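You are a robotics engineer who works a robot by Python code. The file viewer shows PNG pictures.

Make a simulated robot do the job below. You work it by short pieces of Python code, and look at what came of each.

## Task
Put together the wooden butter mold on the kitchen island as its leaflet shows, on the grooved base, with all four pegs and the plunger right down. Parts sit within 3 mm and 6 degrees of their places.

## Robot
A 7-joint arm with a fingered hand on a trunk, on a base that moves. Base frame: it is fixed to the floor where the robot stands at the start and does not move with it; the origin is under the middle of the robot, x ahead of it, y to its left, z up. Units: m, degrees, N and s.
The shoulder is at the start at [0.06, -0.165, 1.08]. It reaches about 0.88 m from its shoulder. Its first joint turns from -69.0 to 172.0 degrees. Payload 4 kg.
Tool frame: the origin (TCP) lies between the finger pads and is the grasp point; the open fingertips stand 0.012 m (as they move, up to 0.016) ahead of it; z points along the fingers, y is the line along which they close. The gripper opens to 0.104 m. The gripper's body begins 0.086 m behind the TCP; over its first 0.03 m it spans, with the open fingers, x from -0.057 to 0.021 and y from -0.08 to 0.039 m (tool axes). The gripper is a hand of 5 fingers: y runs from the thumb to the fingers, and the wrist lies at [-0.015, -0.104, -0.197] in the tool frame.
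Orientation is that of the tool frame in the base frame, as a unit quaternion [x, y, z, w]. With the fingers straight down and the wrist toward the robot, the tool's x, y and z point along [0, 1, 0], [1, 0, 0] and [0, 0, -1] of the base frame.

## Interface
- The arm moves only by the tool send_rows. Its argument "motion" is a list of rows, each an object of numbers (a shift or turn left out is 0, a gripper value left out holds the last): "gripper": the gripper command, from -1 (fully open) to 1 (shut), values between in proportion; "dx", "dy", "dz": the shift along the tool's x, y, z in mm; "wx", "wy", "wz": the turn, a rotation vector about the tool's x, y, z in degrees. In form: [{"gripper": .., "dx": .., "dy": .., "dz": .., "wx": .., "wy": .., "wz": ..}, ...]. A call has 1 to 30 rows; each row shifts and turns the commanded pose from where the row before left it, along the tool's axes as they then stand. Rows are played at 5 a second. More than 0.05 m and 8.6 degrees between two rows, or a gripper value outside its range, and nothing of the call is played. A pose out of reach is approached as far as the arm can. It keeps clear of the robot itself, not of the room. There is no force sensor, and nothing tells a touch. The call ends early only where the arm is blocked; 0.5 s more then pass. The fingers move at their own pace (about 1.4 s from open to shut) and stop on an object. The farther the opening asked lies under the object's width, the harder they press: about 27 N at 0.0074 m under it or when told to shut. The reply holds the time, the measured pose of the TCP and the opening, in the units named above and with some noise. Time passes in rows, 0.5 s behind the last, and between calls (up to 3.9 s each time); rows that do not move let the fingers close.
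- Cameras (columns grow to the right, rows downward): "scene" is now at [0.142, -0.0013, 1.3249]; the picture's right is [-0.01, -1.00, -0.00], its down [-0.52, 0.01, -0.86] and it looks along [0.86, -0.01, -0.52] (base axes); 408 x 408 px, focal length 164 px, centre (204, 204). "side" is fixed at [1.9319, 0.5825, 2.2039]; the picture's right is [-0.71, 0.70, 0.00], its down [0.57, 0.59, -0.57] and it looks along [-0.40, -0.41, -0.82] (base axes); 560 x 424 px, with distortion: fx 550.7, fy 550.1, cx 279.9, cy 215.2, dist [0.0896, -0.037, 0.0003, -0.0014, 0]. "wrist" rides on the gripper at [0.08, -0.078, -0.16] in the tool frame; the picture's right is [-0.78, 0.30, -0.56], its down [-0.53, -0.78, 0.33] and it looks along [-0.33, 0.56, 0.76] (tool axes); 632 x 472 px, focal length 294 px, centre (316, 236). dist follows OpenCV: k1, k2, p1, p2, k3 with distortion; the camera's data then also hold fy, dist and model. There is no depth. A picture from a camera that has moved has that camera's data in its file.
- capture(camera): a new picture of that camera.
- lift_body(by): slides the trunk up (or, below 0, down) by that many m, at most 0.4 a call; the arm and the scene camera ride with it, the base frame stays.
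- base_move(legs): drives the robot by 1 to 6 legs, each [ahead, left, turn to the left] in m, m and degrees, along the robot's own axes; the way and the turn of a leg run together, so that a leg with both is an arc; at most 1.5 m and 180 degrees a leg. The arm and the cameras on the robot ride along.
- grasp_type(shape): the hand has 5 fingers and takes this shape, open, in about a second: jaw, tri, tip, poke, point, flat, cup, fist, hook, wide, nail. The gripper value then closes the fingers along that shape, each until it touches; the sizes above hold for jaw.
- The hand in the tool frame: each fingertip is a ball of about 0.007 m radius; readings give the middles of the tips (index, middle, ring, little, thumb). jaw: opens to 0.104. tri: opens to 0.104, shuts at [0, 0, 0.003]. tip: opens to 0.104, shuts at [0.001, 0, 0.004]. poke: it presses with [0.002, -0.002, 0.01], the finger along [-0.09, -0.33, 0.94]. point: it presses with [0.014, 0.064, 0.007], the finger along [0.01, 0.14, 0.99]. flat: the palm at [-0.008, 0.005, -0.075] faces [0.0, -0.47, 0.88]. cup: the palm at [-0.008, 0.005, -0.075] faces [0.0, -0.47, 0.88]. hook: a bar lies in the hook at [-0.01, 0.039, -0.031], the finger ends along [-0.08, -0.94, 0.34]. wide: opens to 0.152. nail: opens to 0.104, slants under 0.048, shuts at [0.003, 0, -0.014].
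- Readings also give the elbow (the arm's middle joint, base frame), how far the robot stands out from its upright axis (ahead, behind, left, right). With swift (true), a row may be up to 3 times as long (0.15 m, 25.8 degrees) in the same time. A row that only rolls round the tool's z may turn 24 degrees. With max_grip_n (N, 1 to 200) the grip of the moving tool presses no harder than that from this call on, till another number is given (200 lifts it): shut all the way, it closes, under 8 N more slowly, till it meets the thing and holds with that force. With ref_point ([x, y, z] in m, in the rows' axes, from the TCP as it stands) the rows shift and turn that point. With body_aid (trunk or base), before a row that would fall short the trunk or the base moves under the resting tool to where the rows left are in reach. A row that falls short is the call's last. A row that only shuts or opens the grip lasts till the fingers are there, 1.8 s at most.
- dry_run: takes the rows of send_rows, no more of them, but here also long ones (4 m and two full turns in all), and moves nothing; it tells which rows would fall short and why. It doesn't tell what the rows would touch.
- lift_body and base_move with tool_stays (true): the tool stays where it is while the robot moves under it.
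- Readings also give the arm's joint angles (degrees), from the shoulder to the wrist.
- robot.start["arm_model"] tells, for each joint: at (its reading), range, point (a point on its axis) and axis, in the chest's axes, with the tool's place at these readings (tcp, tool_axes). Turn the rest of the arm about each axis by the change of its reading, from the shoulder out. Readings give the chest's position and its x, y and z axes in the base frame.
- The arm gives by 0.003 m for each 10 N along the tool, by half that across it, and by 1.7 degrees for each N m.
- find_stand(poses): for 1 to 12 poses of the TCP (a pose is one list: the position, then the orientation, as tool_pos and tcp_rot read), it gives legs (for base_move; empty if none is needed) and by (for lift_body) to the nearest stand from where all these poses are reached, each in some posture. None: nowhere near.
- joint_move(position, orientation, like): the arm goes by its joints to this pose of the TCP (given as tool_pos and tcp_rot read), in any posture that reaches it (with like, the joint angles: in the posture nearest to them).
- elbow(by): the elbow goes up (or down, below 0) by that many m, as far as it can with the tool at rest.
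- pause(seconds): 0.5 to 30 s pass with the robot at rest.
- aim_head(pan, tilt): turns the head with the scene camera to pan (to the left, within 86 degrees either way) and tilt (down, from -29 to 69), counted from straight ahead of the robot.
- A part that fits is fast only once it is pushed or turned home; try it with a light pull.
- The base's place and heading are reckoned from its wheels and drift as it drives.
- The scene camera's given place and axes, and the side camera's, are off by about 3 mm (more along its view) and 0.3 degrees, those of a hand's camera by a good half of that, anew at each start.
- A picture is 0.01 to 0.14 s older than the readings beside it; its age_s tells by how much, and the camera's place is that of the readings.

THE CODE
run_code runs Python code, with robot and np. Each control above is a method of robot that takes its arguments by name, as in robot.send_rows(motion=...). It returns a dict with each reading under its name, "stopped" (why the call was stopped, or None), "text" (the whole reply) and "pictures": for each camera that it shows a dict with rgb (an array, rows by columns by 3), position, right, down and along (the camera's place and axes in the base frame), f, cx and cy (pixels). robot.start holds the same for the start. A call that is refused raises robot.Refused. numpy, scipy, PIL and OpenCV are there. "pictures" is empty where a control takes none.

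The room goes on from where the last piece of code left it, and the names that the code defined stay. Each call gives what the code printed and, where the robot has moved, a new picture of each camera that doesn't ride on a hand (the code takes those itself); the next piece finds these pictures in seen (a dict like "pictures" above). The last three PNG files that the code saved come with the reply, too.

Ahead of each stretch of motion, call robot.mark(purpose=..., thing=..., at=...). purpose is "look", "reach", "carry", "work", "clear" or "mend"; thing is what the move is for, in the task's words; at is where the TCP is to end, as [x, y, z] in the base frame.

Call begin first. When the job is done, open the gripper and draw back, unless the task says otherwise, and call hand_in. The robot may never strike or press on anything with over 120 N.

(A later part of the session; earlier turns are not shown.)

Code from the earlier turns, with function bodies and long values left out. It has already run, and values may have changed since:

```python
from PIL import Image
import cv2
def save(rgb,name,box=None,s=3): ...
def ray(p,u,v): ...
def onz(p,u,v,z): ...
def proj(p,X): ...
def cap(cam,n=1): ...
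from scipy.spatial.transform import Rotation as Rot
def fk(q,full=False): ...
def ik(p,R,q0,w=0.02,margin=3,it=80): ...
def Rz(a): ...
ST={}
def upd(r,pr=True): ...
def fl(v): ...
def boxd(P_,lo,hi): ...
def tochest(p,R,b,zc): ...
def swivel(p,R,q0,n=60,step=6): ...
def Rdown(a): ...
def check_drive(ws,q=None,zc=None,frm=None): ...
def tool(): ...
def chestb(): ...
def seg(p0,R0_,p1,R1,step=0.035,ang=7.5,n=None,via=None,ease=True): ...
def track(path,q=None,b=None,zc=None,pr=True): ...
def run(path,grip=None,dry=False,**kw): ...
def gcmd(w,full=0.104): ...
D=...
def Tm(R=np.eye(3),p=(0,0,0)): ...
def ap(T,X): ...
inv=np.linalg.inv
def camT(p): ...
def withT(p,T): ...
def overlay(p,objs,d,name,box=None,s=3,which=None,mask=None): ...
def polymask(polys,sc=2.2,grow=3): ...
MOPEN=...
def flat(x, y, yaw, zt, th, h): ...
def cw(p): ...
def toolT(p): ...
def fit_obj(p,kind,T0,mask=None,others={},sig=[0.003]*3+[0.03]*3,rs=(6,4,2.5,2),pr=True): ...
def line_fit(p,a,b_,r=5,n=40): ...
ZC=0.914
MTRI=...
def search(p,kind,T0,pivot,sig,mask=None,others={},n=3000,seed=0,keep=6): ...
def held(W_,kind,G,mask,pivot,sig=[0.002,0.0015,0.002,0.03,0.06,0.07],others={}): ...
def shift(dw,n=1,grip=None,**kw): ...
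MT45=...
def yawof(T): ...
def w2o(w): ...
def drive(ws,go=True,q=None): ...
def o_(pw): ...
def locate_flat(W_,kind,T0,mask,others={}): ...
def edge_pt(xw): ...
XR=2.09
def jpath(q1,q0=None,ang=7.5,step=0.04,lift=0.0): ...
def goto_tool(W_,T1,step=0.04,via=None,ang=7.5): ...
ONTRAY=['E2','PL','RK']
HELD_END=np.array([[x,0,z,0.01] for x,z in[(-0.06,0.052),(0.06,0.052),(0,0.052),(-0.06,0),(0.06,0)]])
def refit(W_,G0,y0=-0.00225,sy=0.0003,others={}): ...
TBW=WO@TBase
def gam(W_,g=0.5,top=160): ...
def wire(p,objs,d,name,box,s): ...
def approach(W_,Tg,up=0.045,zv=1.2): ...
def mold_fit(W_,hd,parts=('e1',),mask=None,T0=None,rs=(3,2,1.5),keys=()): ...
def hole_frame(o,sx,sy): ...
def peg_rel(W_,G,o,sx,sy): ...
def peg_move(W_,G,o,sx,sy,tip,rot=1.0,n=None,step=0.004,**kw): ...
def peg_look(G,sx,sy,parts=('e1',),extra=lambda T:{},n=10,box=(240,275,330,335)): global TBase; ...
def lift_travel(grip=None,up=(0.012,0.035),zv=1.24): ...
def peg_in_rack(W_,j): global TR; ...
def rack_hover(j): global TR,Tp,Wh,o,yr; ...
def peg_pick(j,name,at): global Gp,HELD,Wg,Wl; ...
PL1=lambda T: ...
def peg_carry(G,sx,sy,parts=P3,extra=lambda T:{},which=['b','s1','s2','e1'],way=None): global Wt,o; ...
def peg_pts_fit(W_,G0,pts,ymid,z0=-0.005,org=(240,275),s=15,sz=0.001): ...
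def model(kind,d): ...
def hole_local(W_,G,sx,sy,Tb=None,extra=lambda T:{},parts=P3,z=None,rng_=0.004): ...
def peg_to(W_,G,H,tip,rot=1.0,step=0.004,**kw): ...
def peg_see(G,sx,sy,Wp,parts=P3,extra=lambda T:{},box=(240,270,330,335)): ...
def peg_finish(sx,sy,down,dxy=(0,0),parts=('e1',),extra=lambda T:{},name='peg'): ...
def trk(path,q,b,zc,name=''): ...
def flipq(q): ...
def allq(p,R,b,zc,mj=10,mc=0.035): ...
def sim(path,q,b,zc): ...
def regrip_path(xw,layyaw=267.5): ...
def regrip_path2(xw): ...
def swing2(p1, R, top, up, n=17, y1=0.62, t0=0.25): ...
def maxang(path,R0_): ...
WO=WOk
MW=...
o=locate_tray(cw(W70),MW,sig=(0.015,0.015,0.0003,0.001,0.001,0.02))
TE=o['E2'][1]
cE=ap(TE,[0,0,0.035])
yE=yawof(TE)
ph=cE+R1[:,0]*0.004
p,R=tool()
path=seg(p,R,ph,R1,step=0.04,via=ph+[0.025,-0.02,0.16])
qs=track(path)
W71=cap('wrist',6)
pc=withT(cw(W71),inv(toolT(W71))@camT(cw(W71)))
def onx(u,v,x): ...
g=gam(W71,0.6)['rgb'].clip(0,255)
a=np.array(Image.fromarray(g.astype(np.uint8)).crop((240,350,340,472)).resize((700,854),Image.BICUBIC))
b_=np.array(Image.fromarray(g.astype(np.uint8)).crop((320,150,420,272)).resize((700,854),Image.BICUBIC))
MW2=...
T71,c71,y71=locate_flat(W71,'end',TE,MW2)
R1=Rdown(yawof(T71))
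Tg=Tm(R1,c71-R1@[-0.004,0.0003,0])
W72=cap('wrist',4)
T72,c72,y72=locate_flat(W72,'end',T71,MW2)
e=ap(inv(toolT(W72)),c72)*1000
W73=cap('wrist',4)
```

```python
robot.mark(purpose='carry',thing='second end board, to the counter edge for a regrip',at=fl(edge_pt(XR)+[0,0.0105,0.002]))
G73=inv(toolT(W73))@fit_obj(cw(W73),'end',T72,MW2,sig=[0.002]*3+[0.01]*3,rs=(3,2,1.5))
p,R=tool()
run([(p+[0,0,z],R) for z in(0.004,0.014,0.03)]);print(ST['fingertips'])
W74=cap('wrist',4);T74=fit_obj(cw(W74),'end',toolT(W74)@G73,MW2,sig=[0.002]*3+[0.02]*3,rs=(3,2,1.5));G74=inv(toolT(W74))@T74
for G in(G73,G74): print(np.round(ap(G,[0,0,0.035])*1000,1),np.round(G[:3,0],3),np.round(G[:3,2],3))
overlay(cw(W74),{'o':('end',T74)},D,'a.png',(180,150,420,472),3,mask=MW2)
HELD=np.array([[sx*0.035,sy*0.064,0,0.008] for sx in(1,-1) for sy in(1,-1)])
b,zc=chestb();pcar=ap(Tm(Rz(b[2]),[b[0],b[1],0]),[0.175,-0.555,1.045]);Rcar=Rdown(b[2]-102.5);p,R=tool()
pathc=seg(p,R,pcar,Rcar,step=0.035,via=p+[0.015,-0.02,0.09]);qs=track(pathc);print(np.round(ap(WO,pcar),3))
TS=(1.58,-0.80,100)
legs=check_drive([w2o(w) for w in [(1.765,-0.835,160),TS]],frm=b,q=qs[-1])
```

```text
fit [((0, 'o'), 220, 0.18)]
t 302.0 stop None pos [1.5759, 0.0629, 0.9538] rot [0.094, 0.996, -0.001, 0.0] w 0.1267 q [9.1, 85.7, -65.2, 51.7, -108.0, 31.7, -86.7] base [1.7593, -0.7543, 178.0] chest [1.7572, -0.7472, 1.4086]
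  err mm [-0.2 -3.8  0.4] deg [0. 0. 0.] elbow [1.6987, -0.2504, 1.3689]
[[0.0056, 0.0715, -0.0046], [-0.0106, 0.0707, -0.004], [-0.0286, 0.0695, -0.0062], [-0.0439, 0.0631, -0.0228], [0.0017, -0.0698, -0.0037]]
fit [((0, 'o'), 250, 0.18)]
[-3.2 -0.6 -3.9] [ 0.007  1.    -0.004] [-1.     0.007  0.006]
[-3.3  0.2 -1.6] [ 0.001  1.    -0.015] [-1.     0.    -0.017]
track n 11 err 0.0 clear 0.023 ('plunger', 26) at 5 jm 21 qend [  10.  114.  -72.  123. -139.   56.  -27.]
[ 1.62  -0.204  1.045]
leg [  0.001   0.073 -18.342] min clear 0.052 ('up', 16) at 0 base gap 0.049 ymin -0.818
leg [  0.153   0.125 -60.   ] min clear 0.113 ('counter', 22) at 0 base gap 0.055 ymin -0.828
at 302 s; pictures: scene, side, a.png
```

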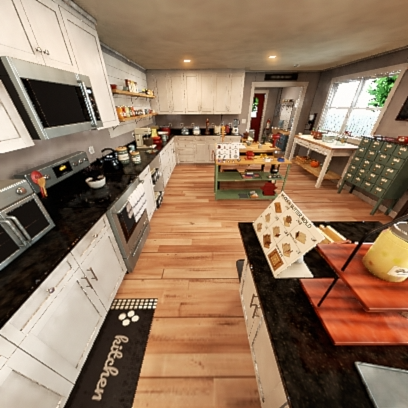

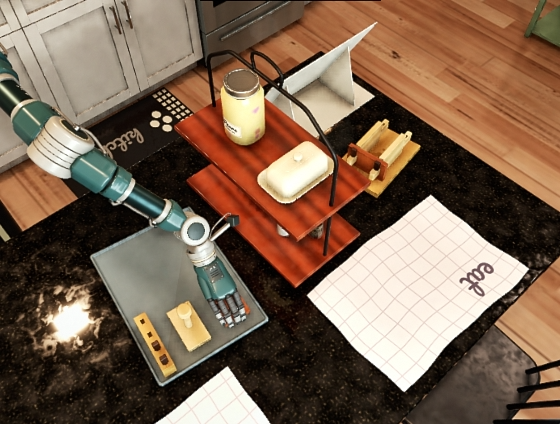

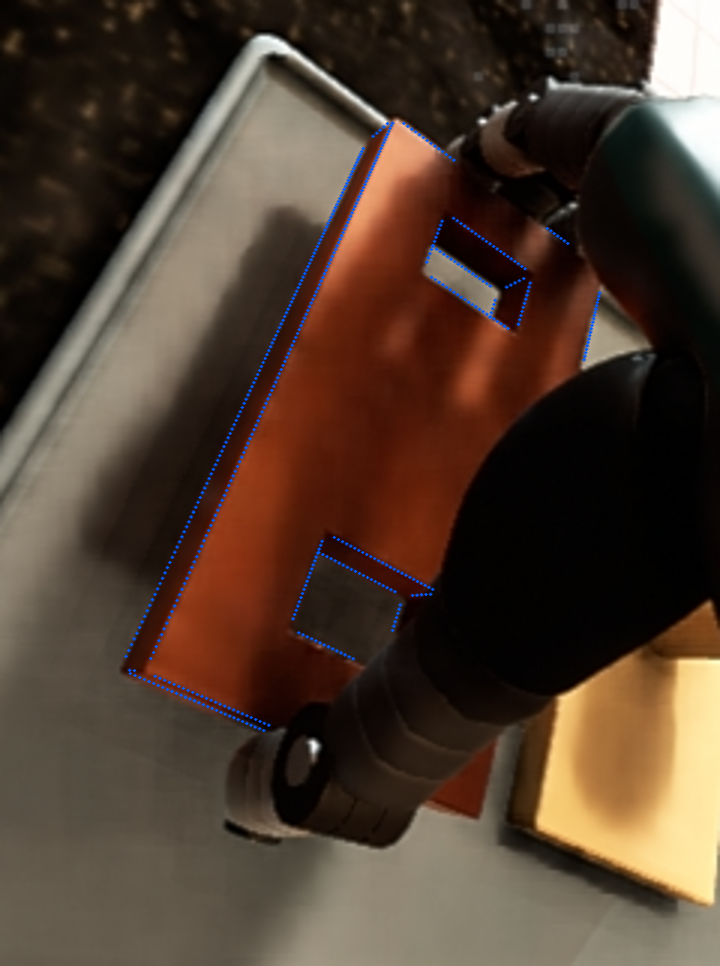

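```python
run(pathc);print(ST['fingertips'])
W75=cap('wrist',4);G75=inv(toolT(W75))@fit_obj(cw(W75),'end',toolT(W75)@G74,MW2,sig=[0.002]*3+[0.02]*3,rs=(3,2,1.5))
print(np.round(ap(G75,[0,0,0.035])*1000,1),np.round(G75[:3,0],3),np.round(G75[:3,2],3))
if ap(G75,[0,0,0.035])[2]<0.0005 and abs(G75[2,2])<0.06:
    drive([(1.765,-0.835,160),TS]);print(ST['fingertips'])
    W76=cap('wrist',6);T76=fit_obj(cw(W76),'end',toolT(W76)@G75,MW2,sig=[0.002]*3+[0.02]*3,rs=(3,2,1.5));G76=inv(toolT(W76))@T76
    print(np.round(ap(G76,[0,0,0.035])*1000,1),np.round(G76[:3,0],3),np.round(G76[:3,2],3))
    im=overlay(cw(gam(W76,0.7)),{'o':('end',T76)},D,None,None,2,mask=MW2) if False else wire(cw(gam(W76,0.7)),{'o':('end',T76)},D,None,(0,0,632,472),2)
    for u in proj(cw(W76),[edge_pt(x_) for x_ in np.arange(1.9,2.3,0.02)]): cv2.circle(im,(int(u[0]*2),int(u[1]*2)),3,(0,255,0),-1)
    Image.fromarray(im).save('a.png')
```

```text
t 305.3 stop None pos [1.6017, -0.1833, 1.0429] rot [0.126, 0.992, 0.002, 0.002] w 0.1264 q [11.6, 114.0, -72.9, 122.1, -138.7, 56.4, -28.2] base [1.7593, -0.7543, 178.0] chest [1.7574, -0.7476, 1.408]
  err mm [-0.6  3.  -2.1] deg [ 0.2  -0.26  0.09] elbow [1.7337, -0.2692, 1.5239]
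[[0.0059, 0.0691, -0.0041], [-0.011, 0.0702, -0.0036], [-0.0286, 0.0695, -0.0062], [-0.0439, 0.0631, -0.0228], [-0.0001, -0.0702, -0.0037]]
fit [((0, 'o'), 238, 0.15)]
[-3.7  0.1 -0.5] [ 0.01   1.    -0.023] [-0.999  0.009 -0.031]
leg [  0.001   0.072 -18.336] min clear 0.052 ('up', 16) at 0 base gap 0.049 ymin -0.818
leg [  0.153   0.125 -60.   ] min clear 0.114 ('counter', 23) at 0 base gap 0.055 ymin -0.828
t 309.5 stop None pos [2.0912, -0.5282, 1.043] rot [0.731, 0.682, 0.001, 0.0] w 0.1256 q [11.7, 114.1, -73.2, 122.0, -138.9, 55.9, -28.0] base [1.5587, -0.7855, 98.5] chest [1.5651, -0.7849, 1.4073]
[[0.0065, 0.0706, -0.0043], [-0.0104, 0.07, -0.0032], [-0.0275, 0.0688, -0.0058], [-0.0439, 0.0631, -0.0228], [0.0008, -0.0697, -0.0039]]
fit [((0, 'o'), 243, 0.17)]
[-3.1 -0.2 -0.2] [ 0.009  1.    -0.019] [-1.     0.009  0.006]
at 310 s; pictures: scene, side, a.png
```

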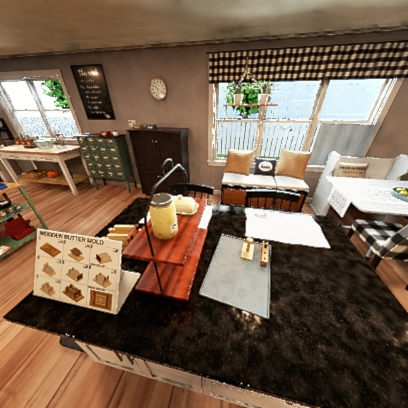

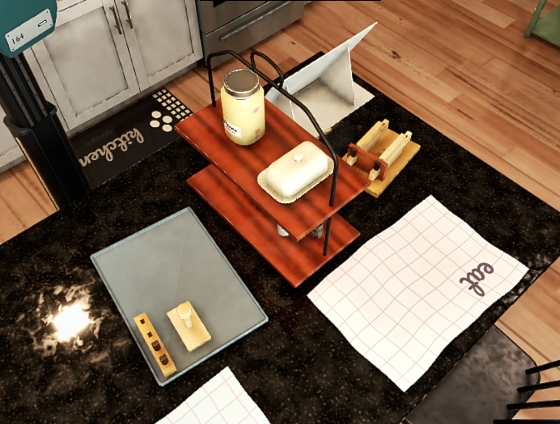

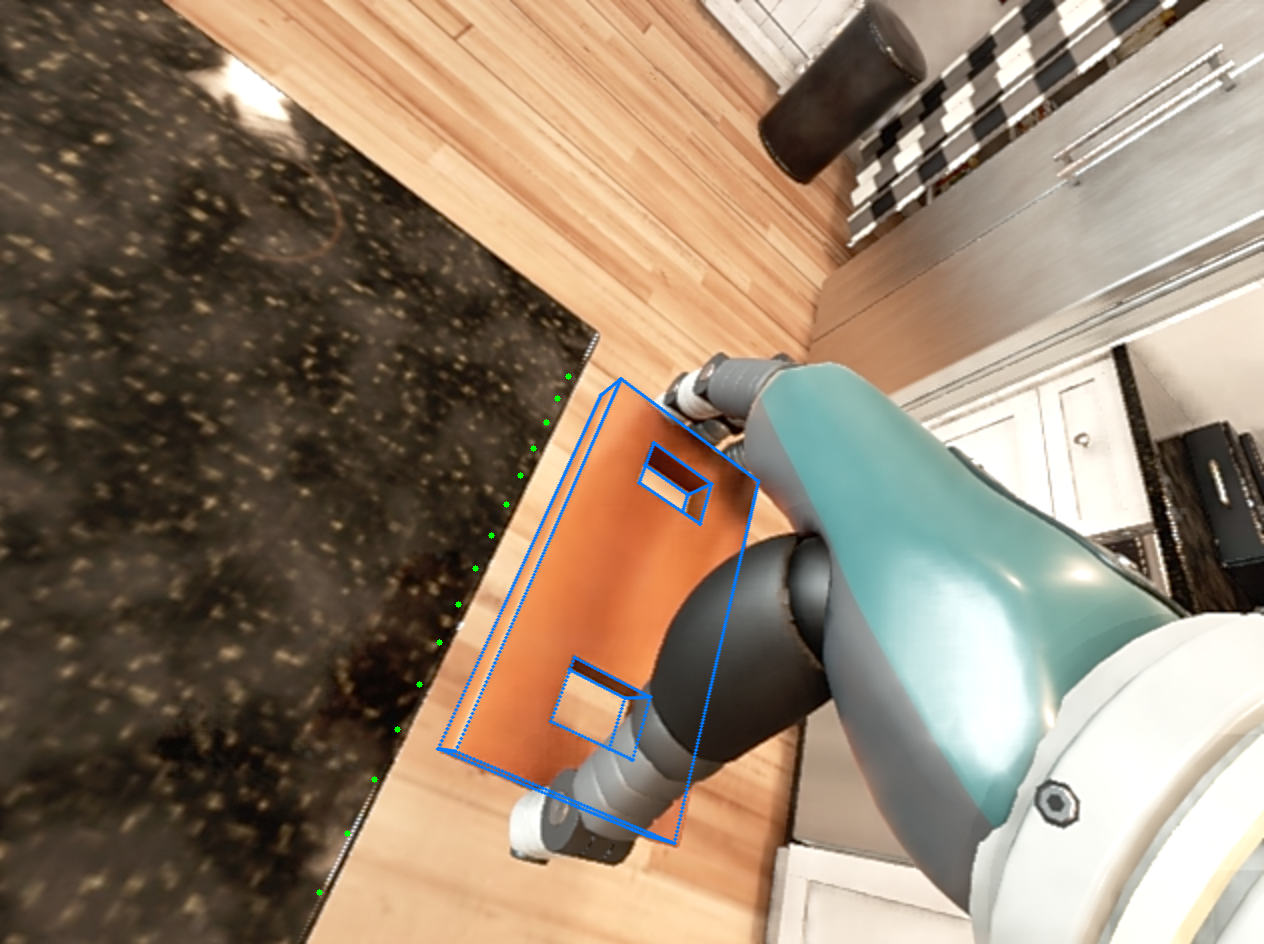

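```python
def edge_meas2(W_,xa,xb):
    a=proj(cw(W_),edge_pt(xa))[0];b_=proj(cw(W_),edge_pt(xb))[0]
    a,b_=line_fit(W_,a,b_,r=12);a,b_=line_fit(W_,a,b_,r=3)
    A_,B_=onz(cw(W_),*a,ZC),onz(cw(W_),*b_,ZC);u=(B_-A_)/np.linalg.norm(B_-A_);n=np.array([-u[1],u[0],0]);e0=A_+u*((edge_pt(XR)-A_)@u)
    print('  edge offset mm',round((e0-edge_pt(XR))@n*1000,1),'yaw',round(np.degrees(np.arctan2(u[1],u[0])),2));return e0,u,n
e0,u,n=edge_meas2(W76,2.0,2.27)
cg=e0+n*0.0115;Tg=flat(cg[0],cg[1],np.arctan2(-n[1],-n[0]),ZC+0.003,D['ET'],D['EH'])
print(np.round(Tg[:3,:3],2),np.round(T76[:3,:3],2))
T1=Tg@inv(G76);path=goto_tool(W76,T1,step=0.025,via=T1[:3,3]+[0,0,0.06]);qs=track(path)
run(path)
W77=cap('wrist',6);T77=fit_obj(cw(W77),'end',toolT(W77)@G76,MW2,sig=[0.001]*3+[0.01]*3,rs=(2,1.5))
e0,u,n=edge_meas2(W77,2.185,2.29);cB=ap(T77,[0,0,0.035]);print('inside edge',(cB-e0)@n,'bottom over counter',cB[2]-0.007-ZC,np.round(T77[:3,1],3))
im=wire(cw(gam(W77,0.7)),{'o':('end',T77)},D,None,(0,0,632,472),2)
for uu in proj(cw(W77),[e0+u*t for t in np.arange(-0.16,0.24,0.02)]): cv2.circle(im,(int(uu[0]*2),int(uu[1]*2)),3,(0,255,0),-1)
Image.fromarray(im).save('a.png')
```

```text
edge offset mm -5.1 yaw -3.41
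[[ 1.    0.   -0.06]
 [-0.06  0.   -1.  ]
 [ 0.    1.    0.  ]] [[ 1.   -0.02 -0.06]
 [-0.06 -0.   -1.  ]
 [ 0.02  1.   -0.01]]
track n 7 err 0.0 clear -0.009 ('counter', 22) at 6 jm 19 qend [  10.   92.  -72.  107. -145.   61.  -27.]
t 311.9 stop None pos [2.0706, -0.5012, 0.9243] rot [0.732, 0.682, -0.009, -0.006] w 0.1256 q [9.2, 92.3, -71.3, 107.1, -145.1, 61.0, -26.1] base [1.5586, -0.7855, 98.4] chest [1.5648, -0.7844, 1.4073]
  err mm [ 0.7 -0.7  0.4] deg [-0.04  0.15 -0.27] elbow [2.0492, -0.6448, 1.406]
fit [((0, 'o'), 266, 0.29)]
  edge offset mm 7.6 yaw -7.45
inside edge -0.0005466422012779316 bottom over counter 0.005178135067006151 [0.027 0.021 0.999]
at 312 s; pictures: scene, side, a.png
```

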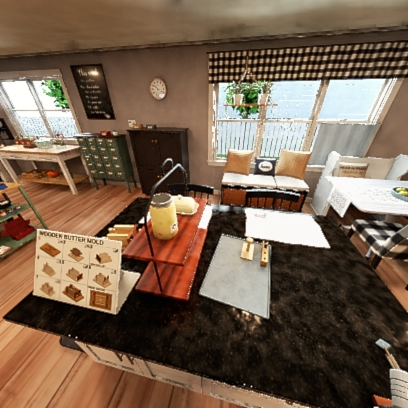

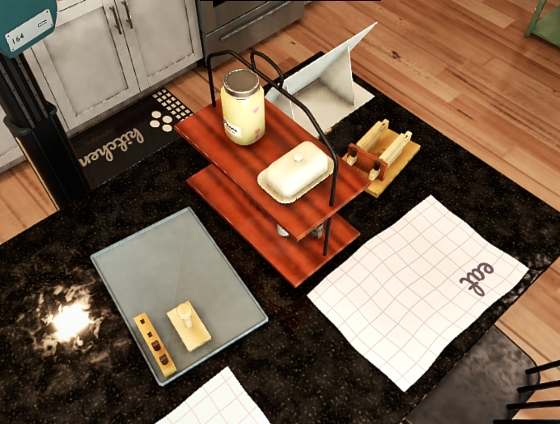

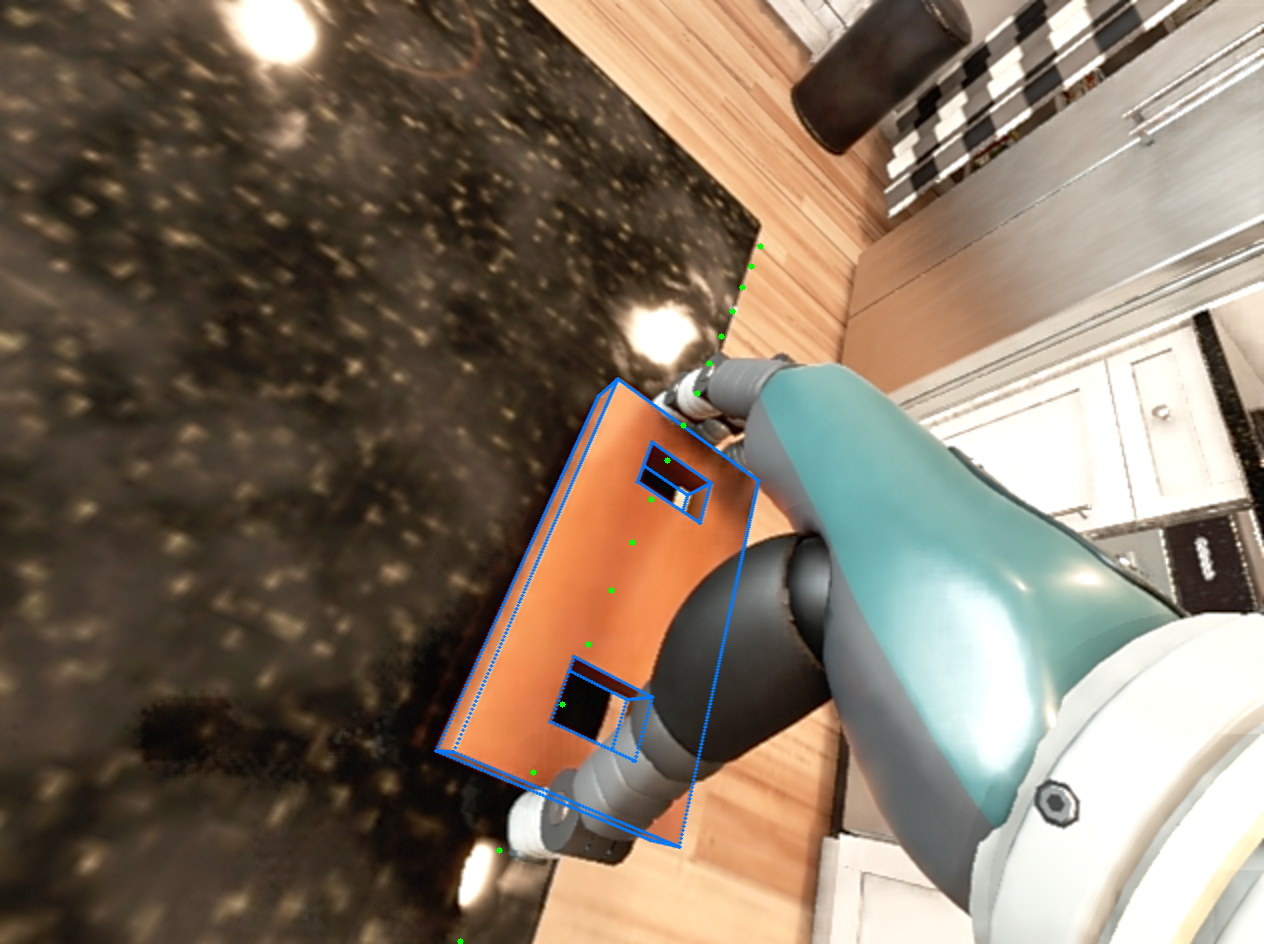

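```python
def edge_from(W_,segs):
    P_=[]
    for a,b_ in segs:
        a,b_=line_fit(W_,np.array(a)/2.,np.array(b_)/2.,r=3);P_+=[onz(cw(W_),*a,ZC),onz(cw(W_),*b_,ZC)]
    P_=np.array(P_);c=P_.mean(0);u=np.linalg.svd(P_-c)[2][0];u*=np.sign(u[0]);n=np.array([-u[1],u[0],0]);print('  res',np.round((P_-c)@n*1000,1),'yaw',round(np.degrees(np.arctan2(u[1],u[0])),2))
    return c+u*((edge_pt(XR)-c)@u),u,n
e0,u,n=edge_from(W77,[((757,238),(735,305)),((556,872),(536,932)),((611,700),(601,732))])
print('inside edge',(cB-e0)@n,'bottom',cB[2]-0.007-ZC,'board yaw',yawof(T77),'edge off',(e0-edge_pt(XR))@n)
im=wire(cw(gam(W77,0.7)),{'o':('end',T77)},D,None,(220,100,420,472),3)
for uu in proj(cw(W77),[e0+u*t for t in np.arange(-0.16,0.24,0.01)]): cv2.circle(im,(int((uu[0]-220)*3),int((uu[1]-100)*3)),2,(0,255,0),-1)
Image.fromarray(im).save('a.png')
```

```text
res [ 0.1 -0.   0.2 -0.  -0.2 -0. ] yaw -3.34
inside edge 0.011932451630860997 bottom 0.005178135067006151 board yaw -3.8104989244237855 edge off -0.004835263661568328
at 312 s; pictures: a.png
```

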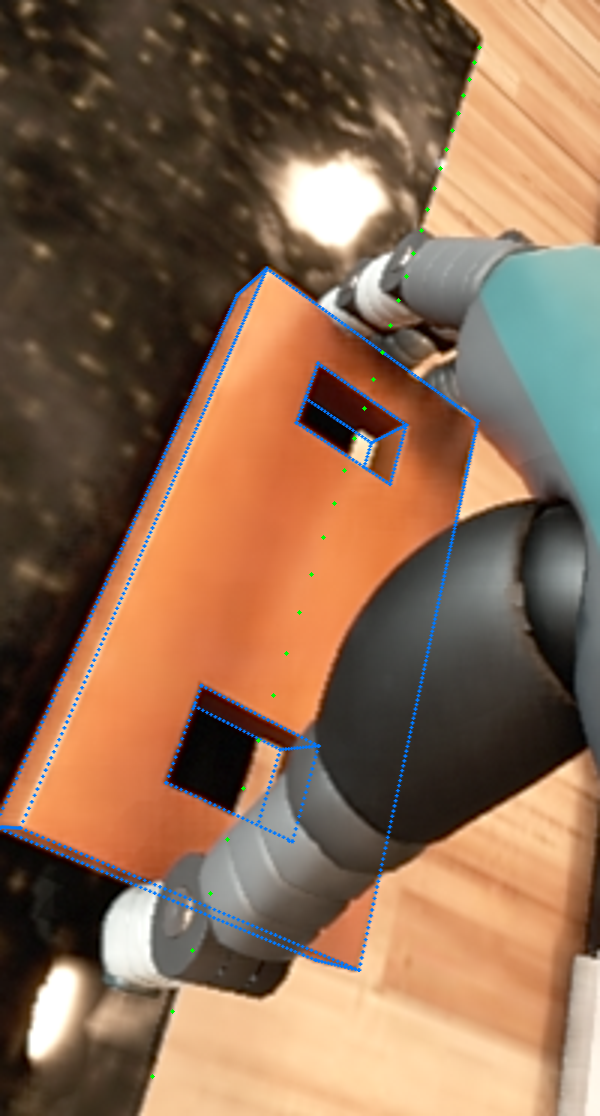

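```python
shift([0,0,-0.0047],n=2)
W78=cap('wrist',4);T78=fit_obj(cw(W78),'end',toolT(W78)@inv(toolT(W77))@T77,MW2,sig=[0.001]*3+[0.015]*3,rs=(2.5,2,1.5));cB=ap(T78,[0,0,0.035]);print('inside',(cB-e0)@n,'bottom',cB[2]-0.007-ZC,np.round(T78[:3,1],3))
assert 0.009<(cB-e0)@n<0.0145 and cB[2]-0.007-ZC<0.003
up=T78[:3,2].copy();up[2]=0;up/=np.linalg.norm(up);top=cB+up*0.035;top[2]=ZC+0.007
robot.mark(purpose='reach',thing='second end board, regrip at its top edge',at=fl(top))
p,R=tool()
run([(p,R),(p,R),(p+[0,0,0.012],R),(p+[0,0,0.032],R),(p+[0,0,0.045],R)],grip=-1);HELD=np.zeros((0,4))
upd(robot.grasp_type(shape='tri'))
W79=cap('wrist',4);T79,c79,y79=locate_flat(W79,'end',T78,MOPEN);print('inside',(c79-e0)@n)
overlay(cw(W79),{'o':('end',T79)},D,'a.png',(150,150,450,472),3,mask=MOPEN)
up=T79[:3,2].copy();up[2]=0;up/=np.linalg.norm(up);top=c79+up*0.035;top[2]=ZC+0.007
p,R=tool()
for y1,t0,nn in((0.5,0.36,25),(0.47,0.44,27)):
    path,Rg=swing2(p,R,top,up,n=nn,y1=y1,t0=t0);print(maxang(path,R));qs=track(path);print(np.round(qs[::3]).astype(int))
```

```text
t 312.6 stop None pos [2.0701, -0.5004, 0.9207] rot [0.732, 0.682, -0.007, -0.005] w 0.1257 q [9.1, 91.6, -71.3, 106.5, -145.5, 61.2, -26.0] base [1.5586, -0.7855, 98.4] chest [1.5647, -0.7845, 1.4073]
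  err mm [-0.5  0.8  1.1] deg [ 0.07 -0.25 -0.  ] elbow [2.05, -0.6423, 1.4003]
fit [((0, 'o'), 271, 0.17)]
inside 0.013179286140094023 bottom 0.002141183092442933 [0.03  0.024 0.999]
t 315.0 stop None pos [2.0702, -0.5009, 0.9636] rot [0.732, 0.681, -0.008, -0.005] w 0.1516 q [9.9, 98.6, -69.9, 113.0, -141.9, 61.6, -27.4] base [1.5586, -0.7855, 98.4] chest [1.5649, -0.7839, 1.4084]
  err mm [ 0.1 -0.5 -2.1] deg [-0.08  0.08 -0.08] elbow [2.0462, -0.6502, 1.4433]
t 315.9 stop None pos [2.0702, -0.5005, 0.9631] rot [0.732, 0.681, -0.009, -0.006] w 0.0979 q [9.9, 98.6, -69.9, 112.9, -141.8, 61.6, -27.4] base [1.5586, -0.7855, 98.4] chest [1.5651, -0.7837, 1.4084]
search 0.771
fit [((0, 'o'), 222, 0.11)]
  centre [ 2.0701 -0.5023  0.9227] yaw -94.93
inside 0.013269824291611472
8.88037634830947
track n 25 err 0.0957 clear 0.03 ('counter', 22) at 0 jm 3 qend [  89.  139. -144.  107. -161.   -6.   44.]
[[  11   97  -69  112 -138   64  -26]
 [  13   94  -66  107 -123   72  -20]
 [  16   93  -65  101 -106   78   -9]
 [  16   95  -66   96  -90   73    2]
 [  14  104  -75  102  -80   47    7]
 [  11  108  -87  109  -97   13   21]
 [  76  119 -143  108 -154    7   54]
 [  82  129 -144  107 -161   -2   52]
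 [  89  139 -144  107 -161   -6   44]]
8.752567455184844
track n 27 err 0.0957 clear 0.03 ('counter', 22) at 0 jm 3 qend [  89.  139. -144.  107. -161.   -6.   44.]
[[  11   97  -69  112 -138   64  -26]
 [  13   94  -66  107 -123   72  -20]
 [  16   93  -64  101 -106   78  -10]
 [  17   92  -64   94  -90   79    0]
 [  15   96  -67   93  -79   71    6]
 [  13  105  -76  104  -80   42    8]
 [  18  107  -95  109 -114    9   36]
 [  77  121 -144  107 -161    4   59]
 [  84  132 -144  107 -161   -4   49]]
at 316 s; pictures: scene, side, a.png
```

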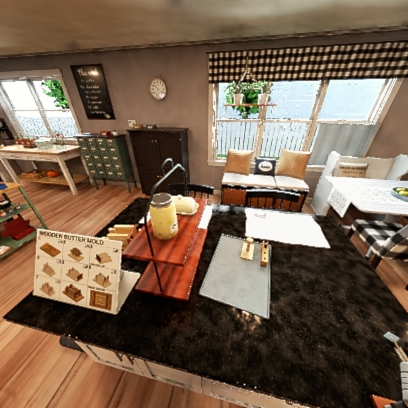

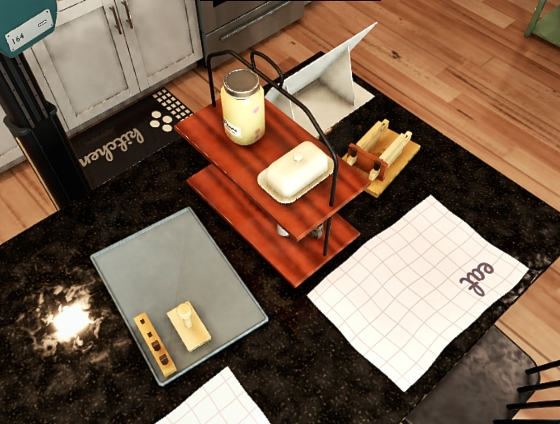

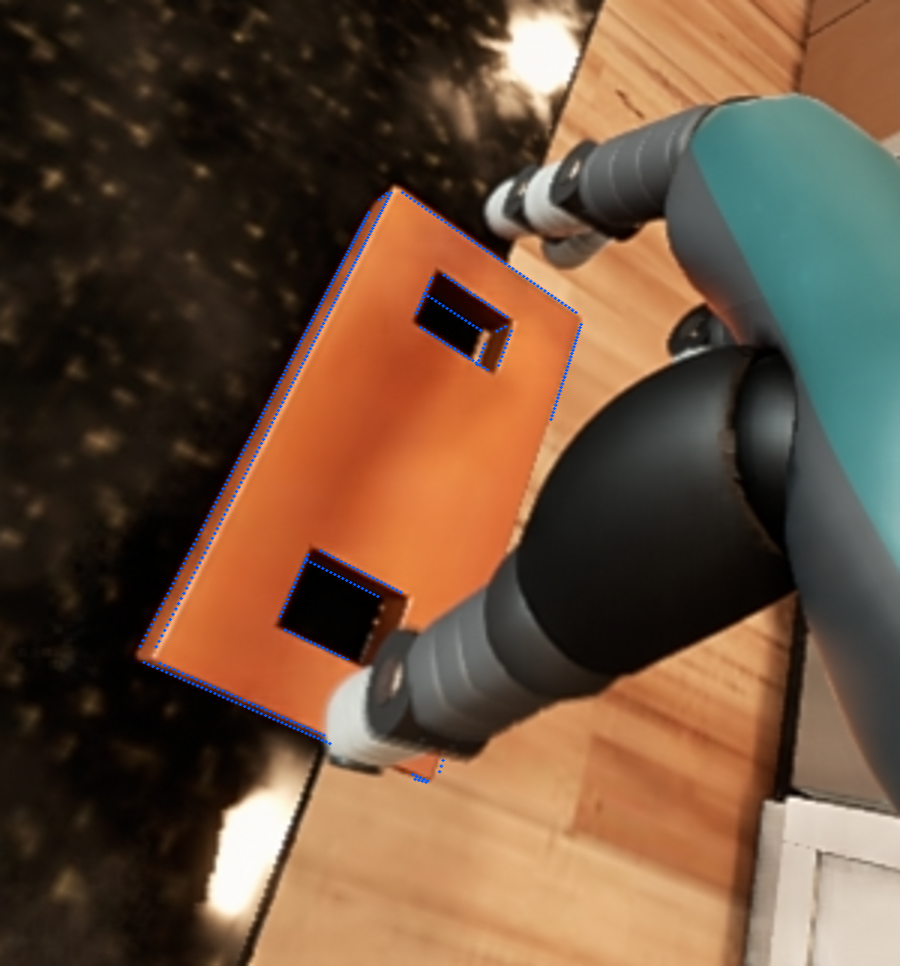

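```python
b,zc=chestb();q0=np.array(ST['joint angles']);pre=top+up*0.028+Rg[:,0]*0.002
qp,e=ik(*tochest(pre,Rg,b,zc),[-20,88,-85,98,-78,-70,-3]);print(np.round(qp),e)
FT=np.array([[0.009,0.057,0.003],[-0.009,0.057,0.003],[0,-0.06,0.002]])
def fclear(p,R,w):
    F=FT.copy();F[:,1]=np.sign(F[:,1])*(w/2+0.007);X=p+F@R.T
    X=np.vstack([X,p+(F+[0,0,-0.025])@R.T]);db=boxd(ap(inv(T79),X),[-0.064,-0.007,0],[0.064,0.007,0.07]);Q=np.c_[(X-e0)@u,(X-e0)@n,X[:,2]]
    return min(db.min(),boxd(Q,[-1,0,0.88],[1,1,ZC]).min())-0.007
for qq in swivel(*tochest(pre,Rg,b,zc),qp,n=6,step=10)[::2]:
    P_=jpath(qq);print(np.round(qq).astype(int),len(P_),'min clear',round(min(fclear(p_,R_,0.07) for p_,R_ in P_),3),'max dev',round(max(np.linalg.norm(p_-pre) for p_,R_ in P_),3))
P_=jpath(qp);print(np.round([[(p_-e0)@u,(p_-e0)@n,p_[2]-ZC,fclear(p_,R_,0.07)] for p_,R_ in P_],3))
qs=track(P_);print(np.round(qs[::2]).astype(int))
```

```text
[-20.  80. -85.  89. -76. -69.  -6.] 2.3173483544528406e-05
[-20  80 -85  89 -76 -69  -6] 19 min clear -0.007 max dev 0.144
[  -7   80 -100   89  -74  -71   -5] 19 min clear -0.007 max dev 0.143
[   6   79 -115   89  -72  -74   -4] 19 min clear -0.007 max dev 0.145
[  18   78 -130   89  -69  -77   -3] 19 min clear -0.007 max dev 0.152
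[-33  80 -70  89 -78 -67  -6] 19 min clear -0.007 max dev 0.147
[-45  78 -55  89 -81 -64  -7] 19 min clear -0.007 max dev 0.154
[-57  76 -39  89 -84 -60  -7] 19 min clear -0.007 max dev 0.164
[[-0.011  0.008  0.036  0.007]
 [-0.03  -0.003  0.017 -0.007]
 [-0.05  -0.014 -0.001 -0.007]
 [-0.068 -0.023 -0.014  0.007]
 [-0.086 -0.03  -0.026  0.011]
 [-0.101 -0.035 -0.034  0.014]
 [-0.113 -0.037 -0.04   0.014]
 [-0.123 -0.038 -0.045  0.013]
 [-0.129 -0.037 -0.047  0.011]
 [-0.132 -0.035 -0.049  0.009]
 [-0.13  -0.033 -0.048  0.006]
 [-0.124 -0.03  -0.047  0.004]
 [-0.113 -0.028 -0.044  0.003]
 [-0.099 -0.027 -0.04   0.004]
 [-0.081 -0.028 -0.034  0.009]
 [-0.062 -0.03  -0.026 -0.007]
 [-0.038 -0.036 -0.016  0.005]
 [-0.014 -0.045 -0.003  0.023]
 [-0.002 -0.05   0.005  0.034]]
track n 19 err 0.0001 clear -0.0 ('counter', 23) at 12 jm 24 qend [-15.  80. -90.  89. -75. -70.  -5.]
[[  10   97  -71  112 -140   58  -27]
 [   8   95  -74  109 -133   44  -25]
 [   6   93  -77  107 -126   30  -23]
 [   4   92  -80  104 -119   17  -20]
 [   2   90  -82  102 -110    2  -19]
 [  -1   88  -85   99 -105  -12  -15]
 [  -4   86  -87   96  -97  -28  -13]
 [  -8   84  -88   94  -89  -43  -10]
 [ -12   81  -89   91  -81  -58   -7]
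 [ -15   80  -90   89  -75  -70   -5]]
at 316 s; pictures: none, as the robot has not moved
```

```python
def steer(q0,q1,pos,n):
    b,zc=chestb();p0,R0_=tool();Rb=Rz(b[2]);c=np.array([b[0],b[1],zc]);F0=fk(q0);dp=p0-(Rb@F0[0]+c);dR=Rot.from_matrix((Rb@F0[1]).T@R0_).as_rotvec()
    w=np.ones(n);w[0]=w[-1]=0.5;out=[];qs=[]
    for t in np.cumsum(w)/w.sum():
        q=q0+(q1-q0)*t;tgt=Rb.T@(pos(t)-dp*(1-t)-c)
        for _ in range(20):
            pp,RR,pts,axs=fk(q,True);J=np.cross(axs[:4],pp-pts[:4]).T;q[:4]+=np.degrees(np.linalg.pinv(J)@(tgt-pp))
        out.append((pos(t),Rb@fk(q)[1]@Rot.from_rotvec(dR*(1-t)).as_matrix()));qs.append(q)
    return out,np.array(qs)
p,R=tool();via=top+up*0.035-u*0.04+[0,0,0.075]
qp2,e=ik(*tochest(pre,Rg,b,zc),[-15,80,-90,89,-75,-70,-5])
P_,Q_=steer(q0,qp2,lambda t:(1-t)**2*p+2*t*(1-t)*via+t*t*pre,20)
print(maxang(P_,R),np.round(Q_[::3]).astype(int));print(np.round([fclear(p_,R_,0.06) for p_,R_ in P_],3),np.round([fclear(p_,R_,0.1) for p_,R_ in P_],3))
qs=track(P_);print(np.round(qs[::3]).astype(int))
run(P_,grip=gcmd(0.046),dry=True)
```

```text
7.811199022145583 [[   9  100  -70  113 -140   58  -27]
 [   6  107  -73  113 -130   37  -23]
 [   1  110  -77  111 -119   17  -20]
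 [  -4  110  -81  108 -108   -4  -16]
 [ -10  105  -86  104  -98  -25  -13]
 [ -14   96  -89   99  -87  -46   -9]
 [ -15   83  -90   91  -77  -66   -6]]
[0.023 0.022 0.021 0.02  0.02  0.018 0.016 0.016 0.017 0.019 0.021 0.023 0.026 0.027 0.027 0.028 0.028 0.03  0.032 0.031] [0.022 0.02  0.017 0.015 0.012 0.01  0.01  0.014 0.019 0.024 0.028 0.032 0.034 0.036 0.039 0.041 0.043 0.046 0.045 0.042]
track n 20 err 0.0001 clear 0.029 ('counter', 22) at 1 jm 24 qend [-10.  80. -96.  89. -74. -71.  -5.]
[[  10   99  -71  113 -140   58  -27]
 [  10  106  -76  113 -129   38  -24]
 [   9  109  -82  111 -117   19  -24]
 [  -7  109  -79  108 -103   -5  -21]
 [  -8  104  -87  104  -98  -25  -13]
 [  -8   96  -94   99  -88  -45   -9]
 [  -9   83  -97   91  -76  -67   -6]]
every row is in reach
fingertips at the last pose, as now bent (base frame): [[2.076, -0.563, 0.865], [2.058, -0.561, 0.863], [2.038, -0.614, 0.929], [2.026, -0.62, 0.931], [2.067, -0.563, 0.982]]
at 316 s; pictures: scene, side
```

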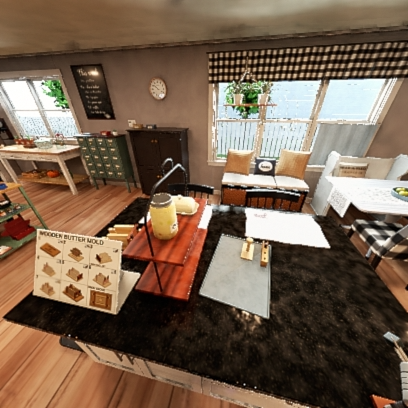

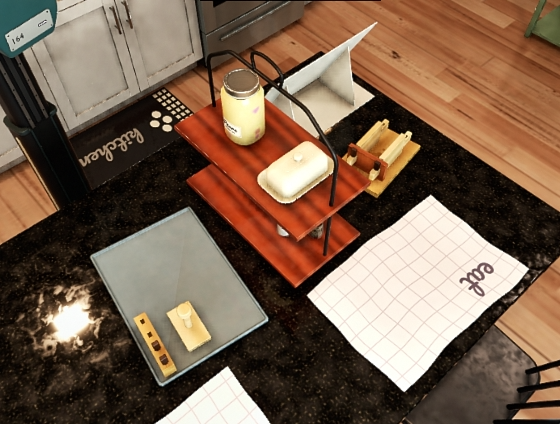

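```python
run(P_,grip=gcmd(0.046));print(ST['fingertips'])
W80=cap('wrist',6)
TF=flat(c79[0],c79[1],np.arctan2(up[1],up[0]),ZC,D['ET'],D['EH'])
T80=search(cw(W80),'end',TF,[0,0,0.035],[0.003,0.002,0.003,0.003,0.02,0.003],MT45);T80=fit_obj(cw(W80),'end',T80,MT45,sig=[0.002]*3+[0.004,0.01,0.004],rs=(2.5,2,1.5))
print('top in tool',np.round(ap(inv(toolT(W80))@T80,[0,0,0.07])*1000,1),np.round((inv(toolT(W80))@T80)[:3,0],3),'top',np.round(ap(T80,[0,0,0.07]),4),np.round(top,4))
overlay(cw(W80),{'o':('end',T80)},D,'a.png',(100,170,420,420),4,mask=MT45)
```

```text
t 321.8 stop None pos [2.0661, -0.5658, 0.9226] rot [-0.706, 0.028, -0.028, 0.707] w 0.0455 q [-16.9, 80.9, -88.5, 89.1, -75.8, -70.0, -5.3] base [1.5586, -0.7855, 98.4] chest [1.5642, -0.7851, 1.4075]
  err mm [-0.5 -0.5  1.6] deg [ 0.08 -0.    0.39] elbow [2.045, -0.675, 1.3378]
[[0.0094, 0.0302, 0.0046], [-0.0094, 0.0298, 0.0039], [-0.0247, -0.0073, -0.0555], [-0.0377, -0.0075, -0.0624], [0.0001, -0.0304, 0.0032]]
search 0.695
fit [((0, 'o'), 132, 0.08)]
top in tool [ 0.5  0.4 30.6] [1.    0.002 0.002] top [ 2.0694 -0.5355  0.921 ] [ 2.0671 -0.5372  0.921 ]
at 322 s; pictures: scene, side, a.png
```

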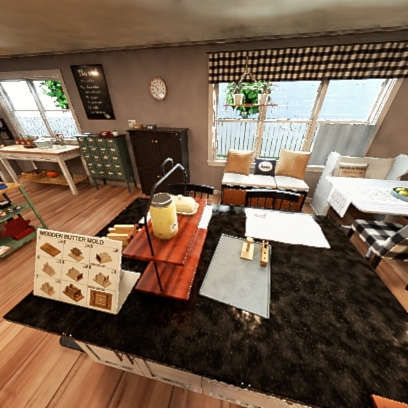

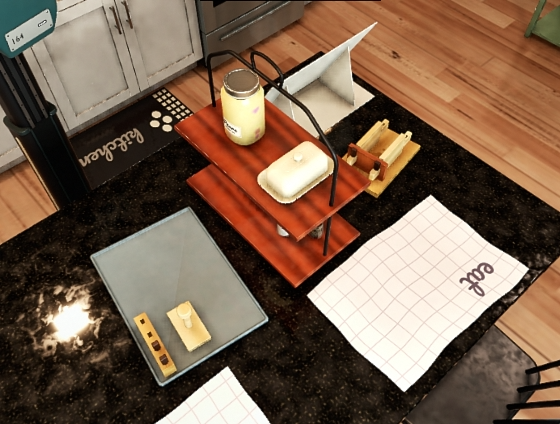

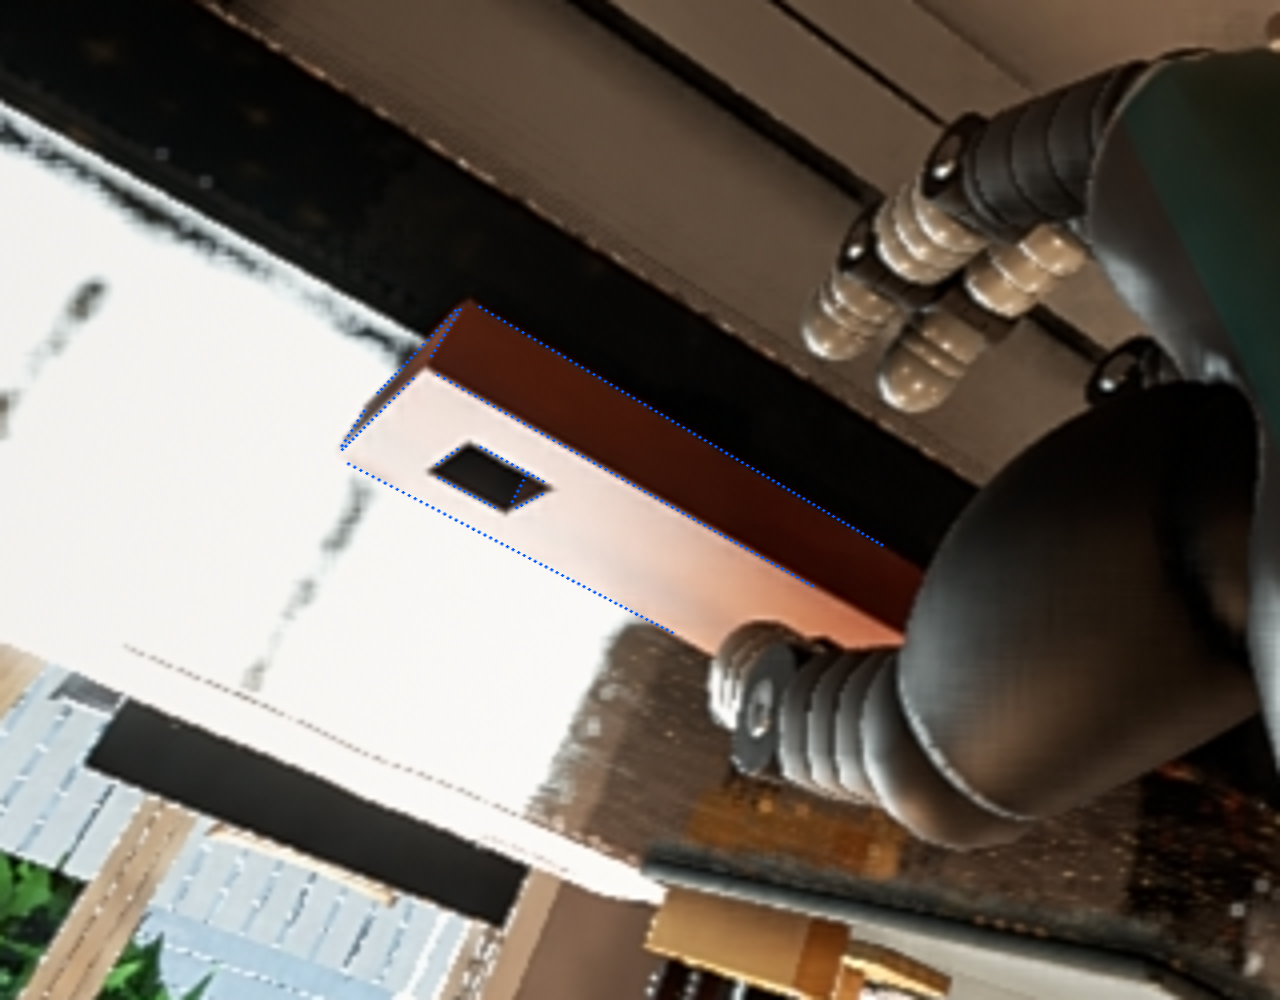

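```python
Tt=toolT(W80);tp=ap(T80,[0,0,0.07]);Tg=Tm(Tt[:3,:3],tp+Tt[:3,2]*0.009+[0,0,0.001])
dT=inv(Tt)@Tg;p,R=tool();run(seg(p,R,p+R@dT[:3,3],R,n=3),grip=gcmd(0.03))
r=upd(robot.send_rows(motion=[{'gripper':1}],max_grip_n=14));print(ST['fingertips'])
robot.mark(purpose='carry',thing='second end board',at=fl(o_(ap(TBW,[-0.067,0,0.06]))))
p,R=tool()
run(seg(p,R,p+[0,-0.025,0.095],R,n=4,via=p+[0,0,0.04]));print(ST['fingertips']);HELD=HELD_END;ONTRAY.remove('E2')
W81=cap('wrist',6)
G81,T81=held(W81,'end',Tm(np.diag([1,-1,-1.]),[0.001,-0.002,0.061]),MTRI,[0,0,0.056]);G81=refit(W81,G81)
overlay(cw(W81),{'o':('end',toolT(W81)@G81)},D,'a.png',(120,190,430,390),4,mask=MTRI)
qe=np.array([4,134,-59,84,-62,82,-50.])
P_=jpath(qe);qs=track(P_);print(np.round(qs[::3]).astype(int),np.round([ap(WO,a[0]) for a in P_[::3]],3))
run(P_,dry=True)
```

```text
t 323.0 stop None pos [2.0709, -0.5298, 0.922] rot [0.708, -0.027, 0.028, -0.705] w 0.0315 q [-13.8, 82.5, -86.1, 89.4, -75.3, -64.0, -5.4] base [1.5586, -0.7856, 98.4] chest [1.564, -0.7877, 1.4073]
  err mm [ 1.1 -3.4 -1.3] deg [-0.33 -0.07  0.08] elbow [2.0461, -0.665, 1.3466]
t 324.5 stop None pos [2.0705, -0.5316, 0.92] rot [0.709, -0.029, 0.029, -0.704] w 0.0102 q [-13.8, 82.5, -86.2, 89.5, -75.2, -63.9, -5.4] base [1.5586, -0.7855, 98.4] chest [1.5645, -0.7876, 1.4073]
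[[0.0094, 0.0127, 0.0042], [-0.0089, 0.0122, 0.0036], [-0.0254, -0.0069, -0.057], [-0.0357, -0.0077, -0.0627], [-0.0001, -0.0134, 0.0029]]
t 326.0 stop None pos [2.0706, -0.5533, 1.0169] rot [-0.707, 0.028, -0.028, 0.707] w 0.0089 q [-18.4, 97.0, -89.8, 105.6, -76.1, -72.8, -4.9] base [1.5586, -0.7854, 98.4] chest [1.5643, -0.7839, 1.4078]
  err mm [0.1 3.3 1.9] deg [ 0.4  -0.02  0.17] elbow [2.0461, -0.6433, 1.4293]
[[0.0079, 0.0106, 0.0037], [-0.0086, 0.0112, 0.0044], [-0.0245, -0.0055, -0.0658], [-0.037, -0.0053, -0.0698], [-0.0001, -0.0134, 0.0029]]
search 0.663
fit [((0, 'o'), 129, 0.11)]
held pivot [-0.8 -1.6  8.6] axes x [1.    0.024 0.   ] z [ 0.    -0.005 -1.   ]
fit [((0, 'o'), 128, 0.1)]
pivot [-0.72 -1.83  8.05] x [1.    0.024 0.   ] z [ 0.    -0.006 -1.   ] sd [0.0001 0.0004 0.001  0.0029 0.0039 0.0034]
track n 16 err 0.0001 clear 0.021 ('counter', 22) at 3 jm 12 qend [  2. 135. -60.  84. -60.  80. -51.]
[[-18  97 -89 105 -76 -68  -6]
 [-17 104 -81 101 -73 -41 -14]
 [-18 113 -72  97 -72 -13 -18]
 [  6 118 -74  92 -76  30 -29]
 [  4 127 -64  87 -67  61 -42]
 [  2 135 -60  84 -60  80 -51]] [[ 2.098 -0.561  1.011]
 [ 2.148 -0.53   0.994]
 [ 2.209 -0.515  1.015]
 [ 2.258 -0.522  1.086]
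 [ 2.264 -0.549  1.197]
 [ 2.239 -0.574  1.286]]
every row is in reach
fingertips at the last pose, as now bent (base frame): [[2.228, -0.567, 1.284], [2.212, -0.573, 1.284], [2.192, -0.562, 1.354], [2.181, -0.565, 1.358], [2.213, -0.547, 1.285]]
at 326 s; pictures: scene, side, a.png
```

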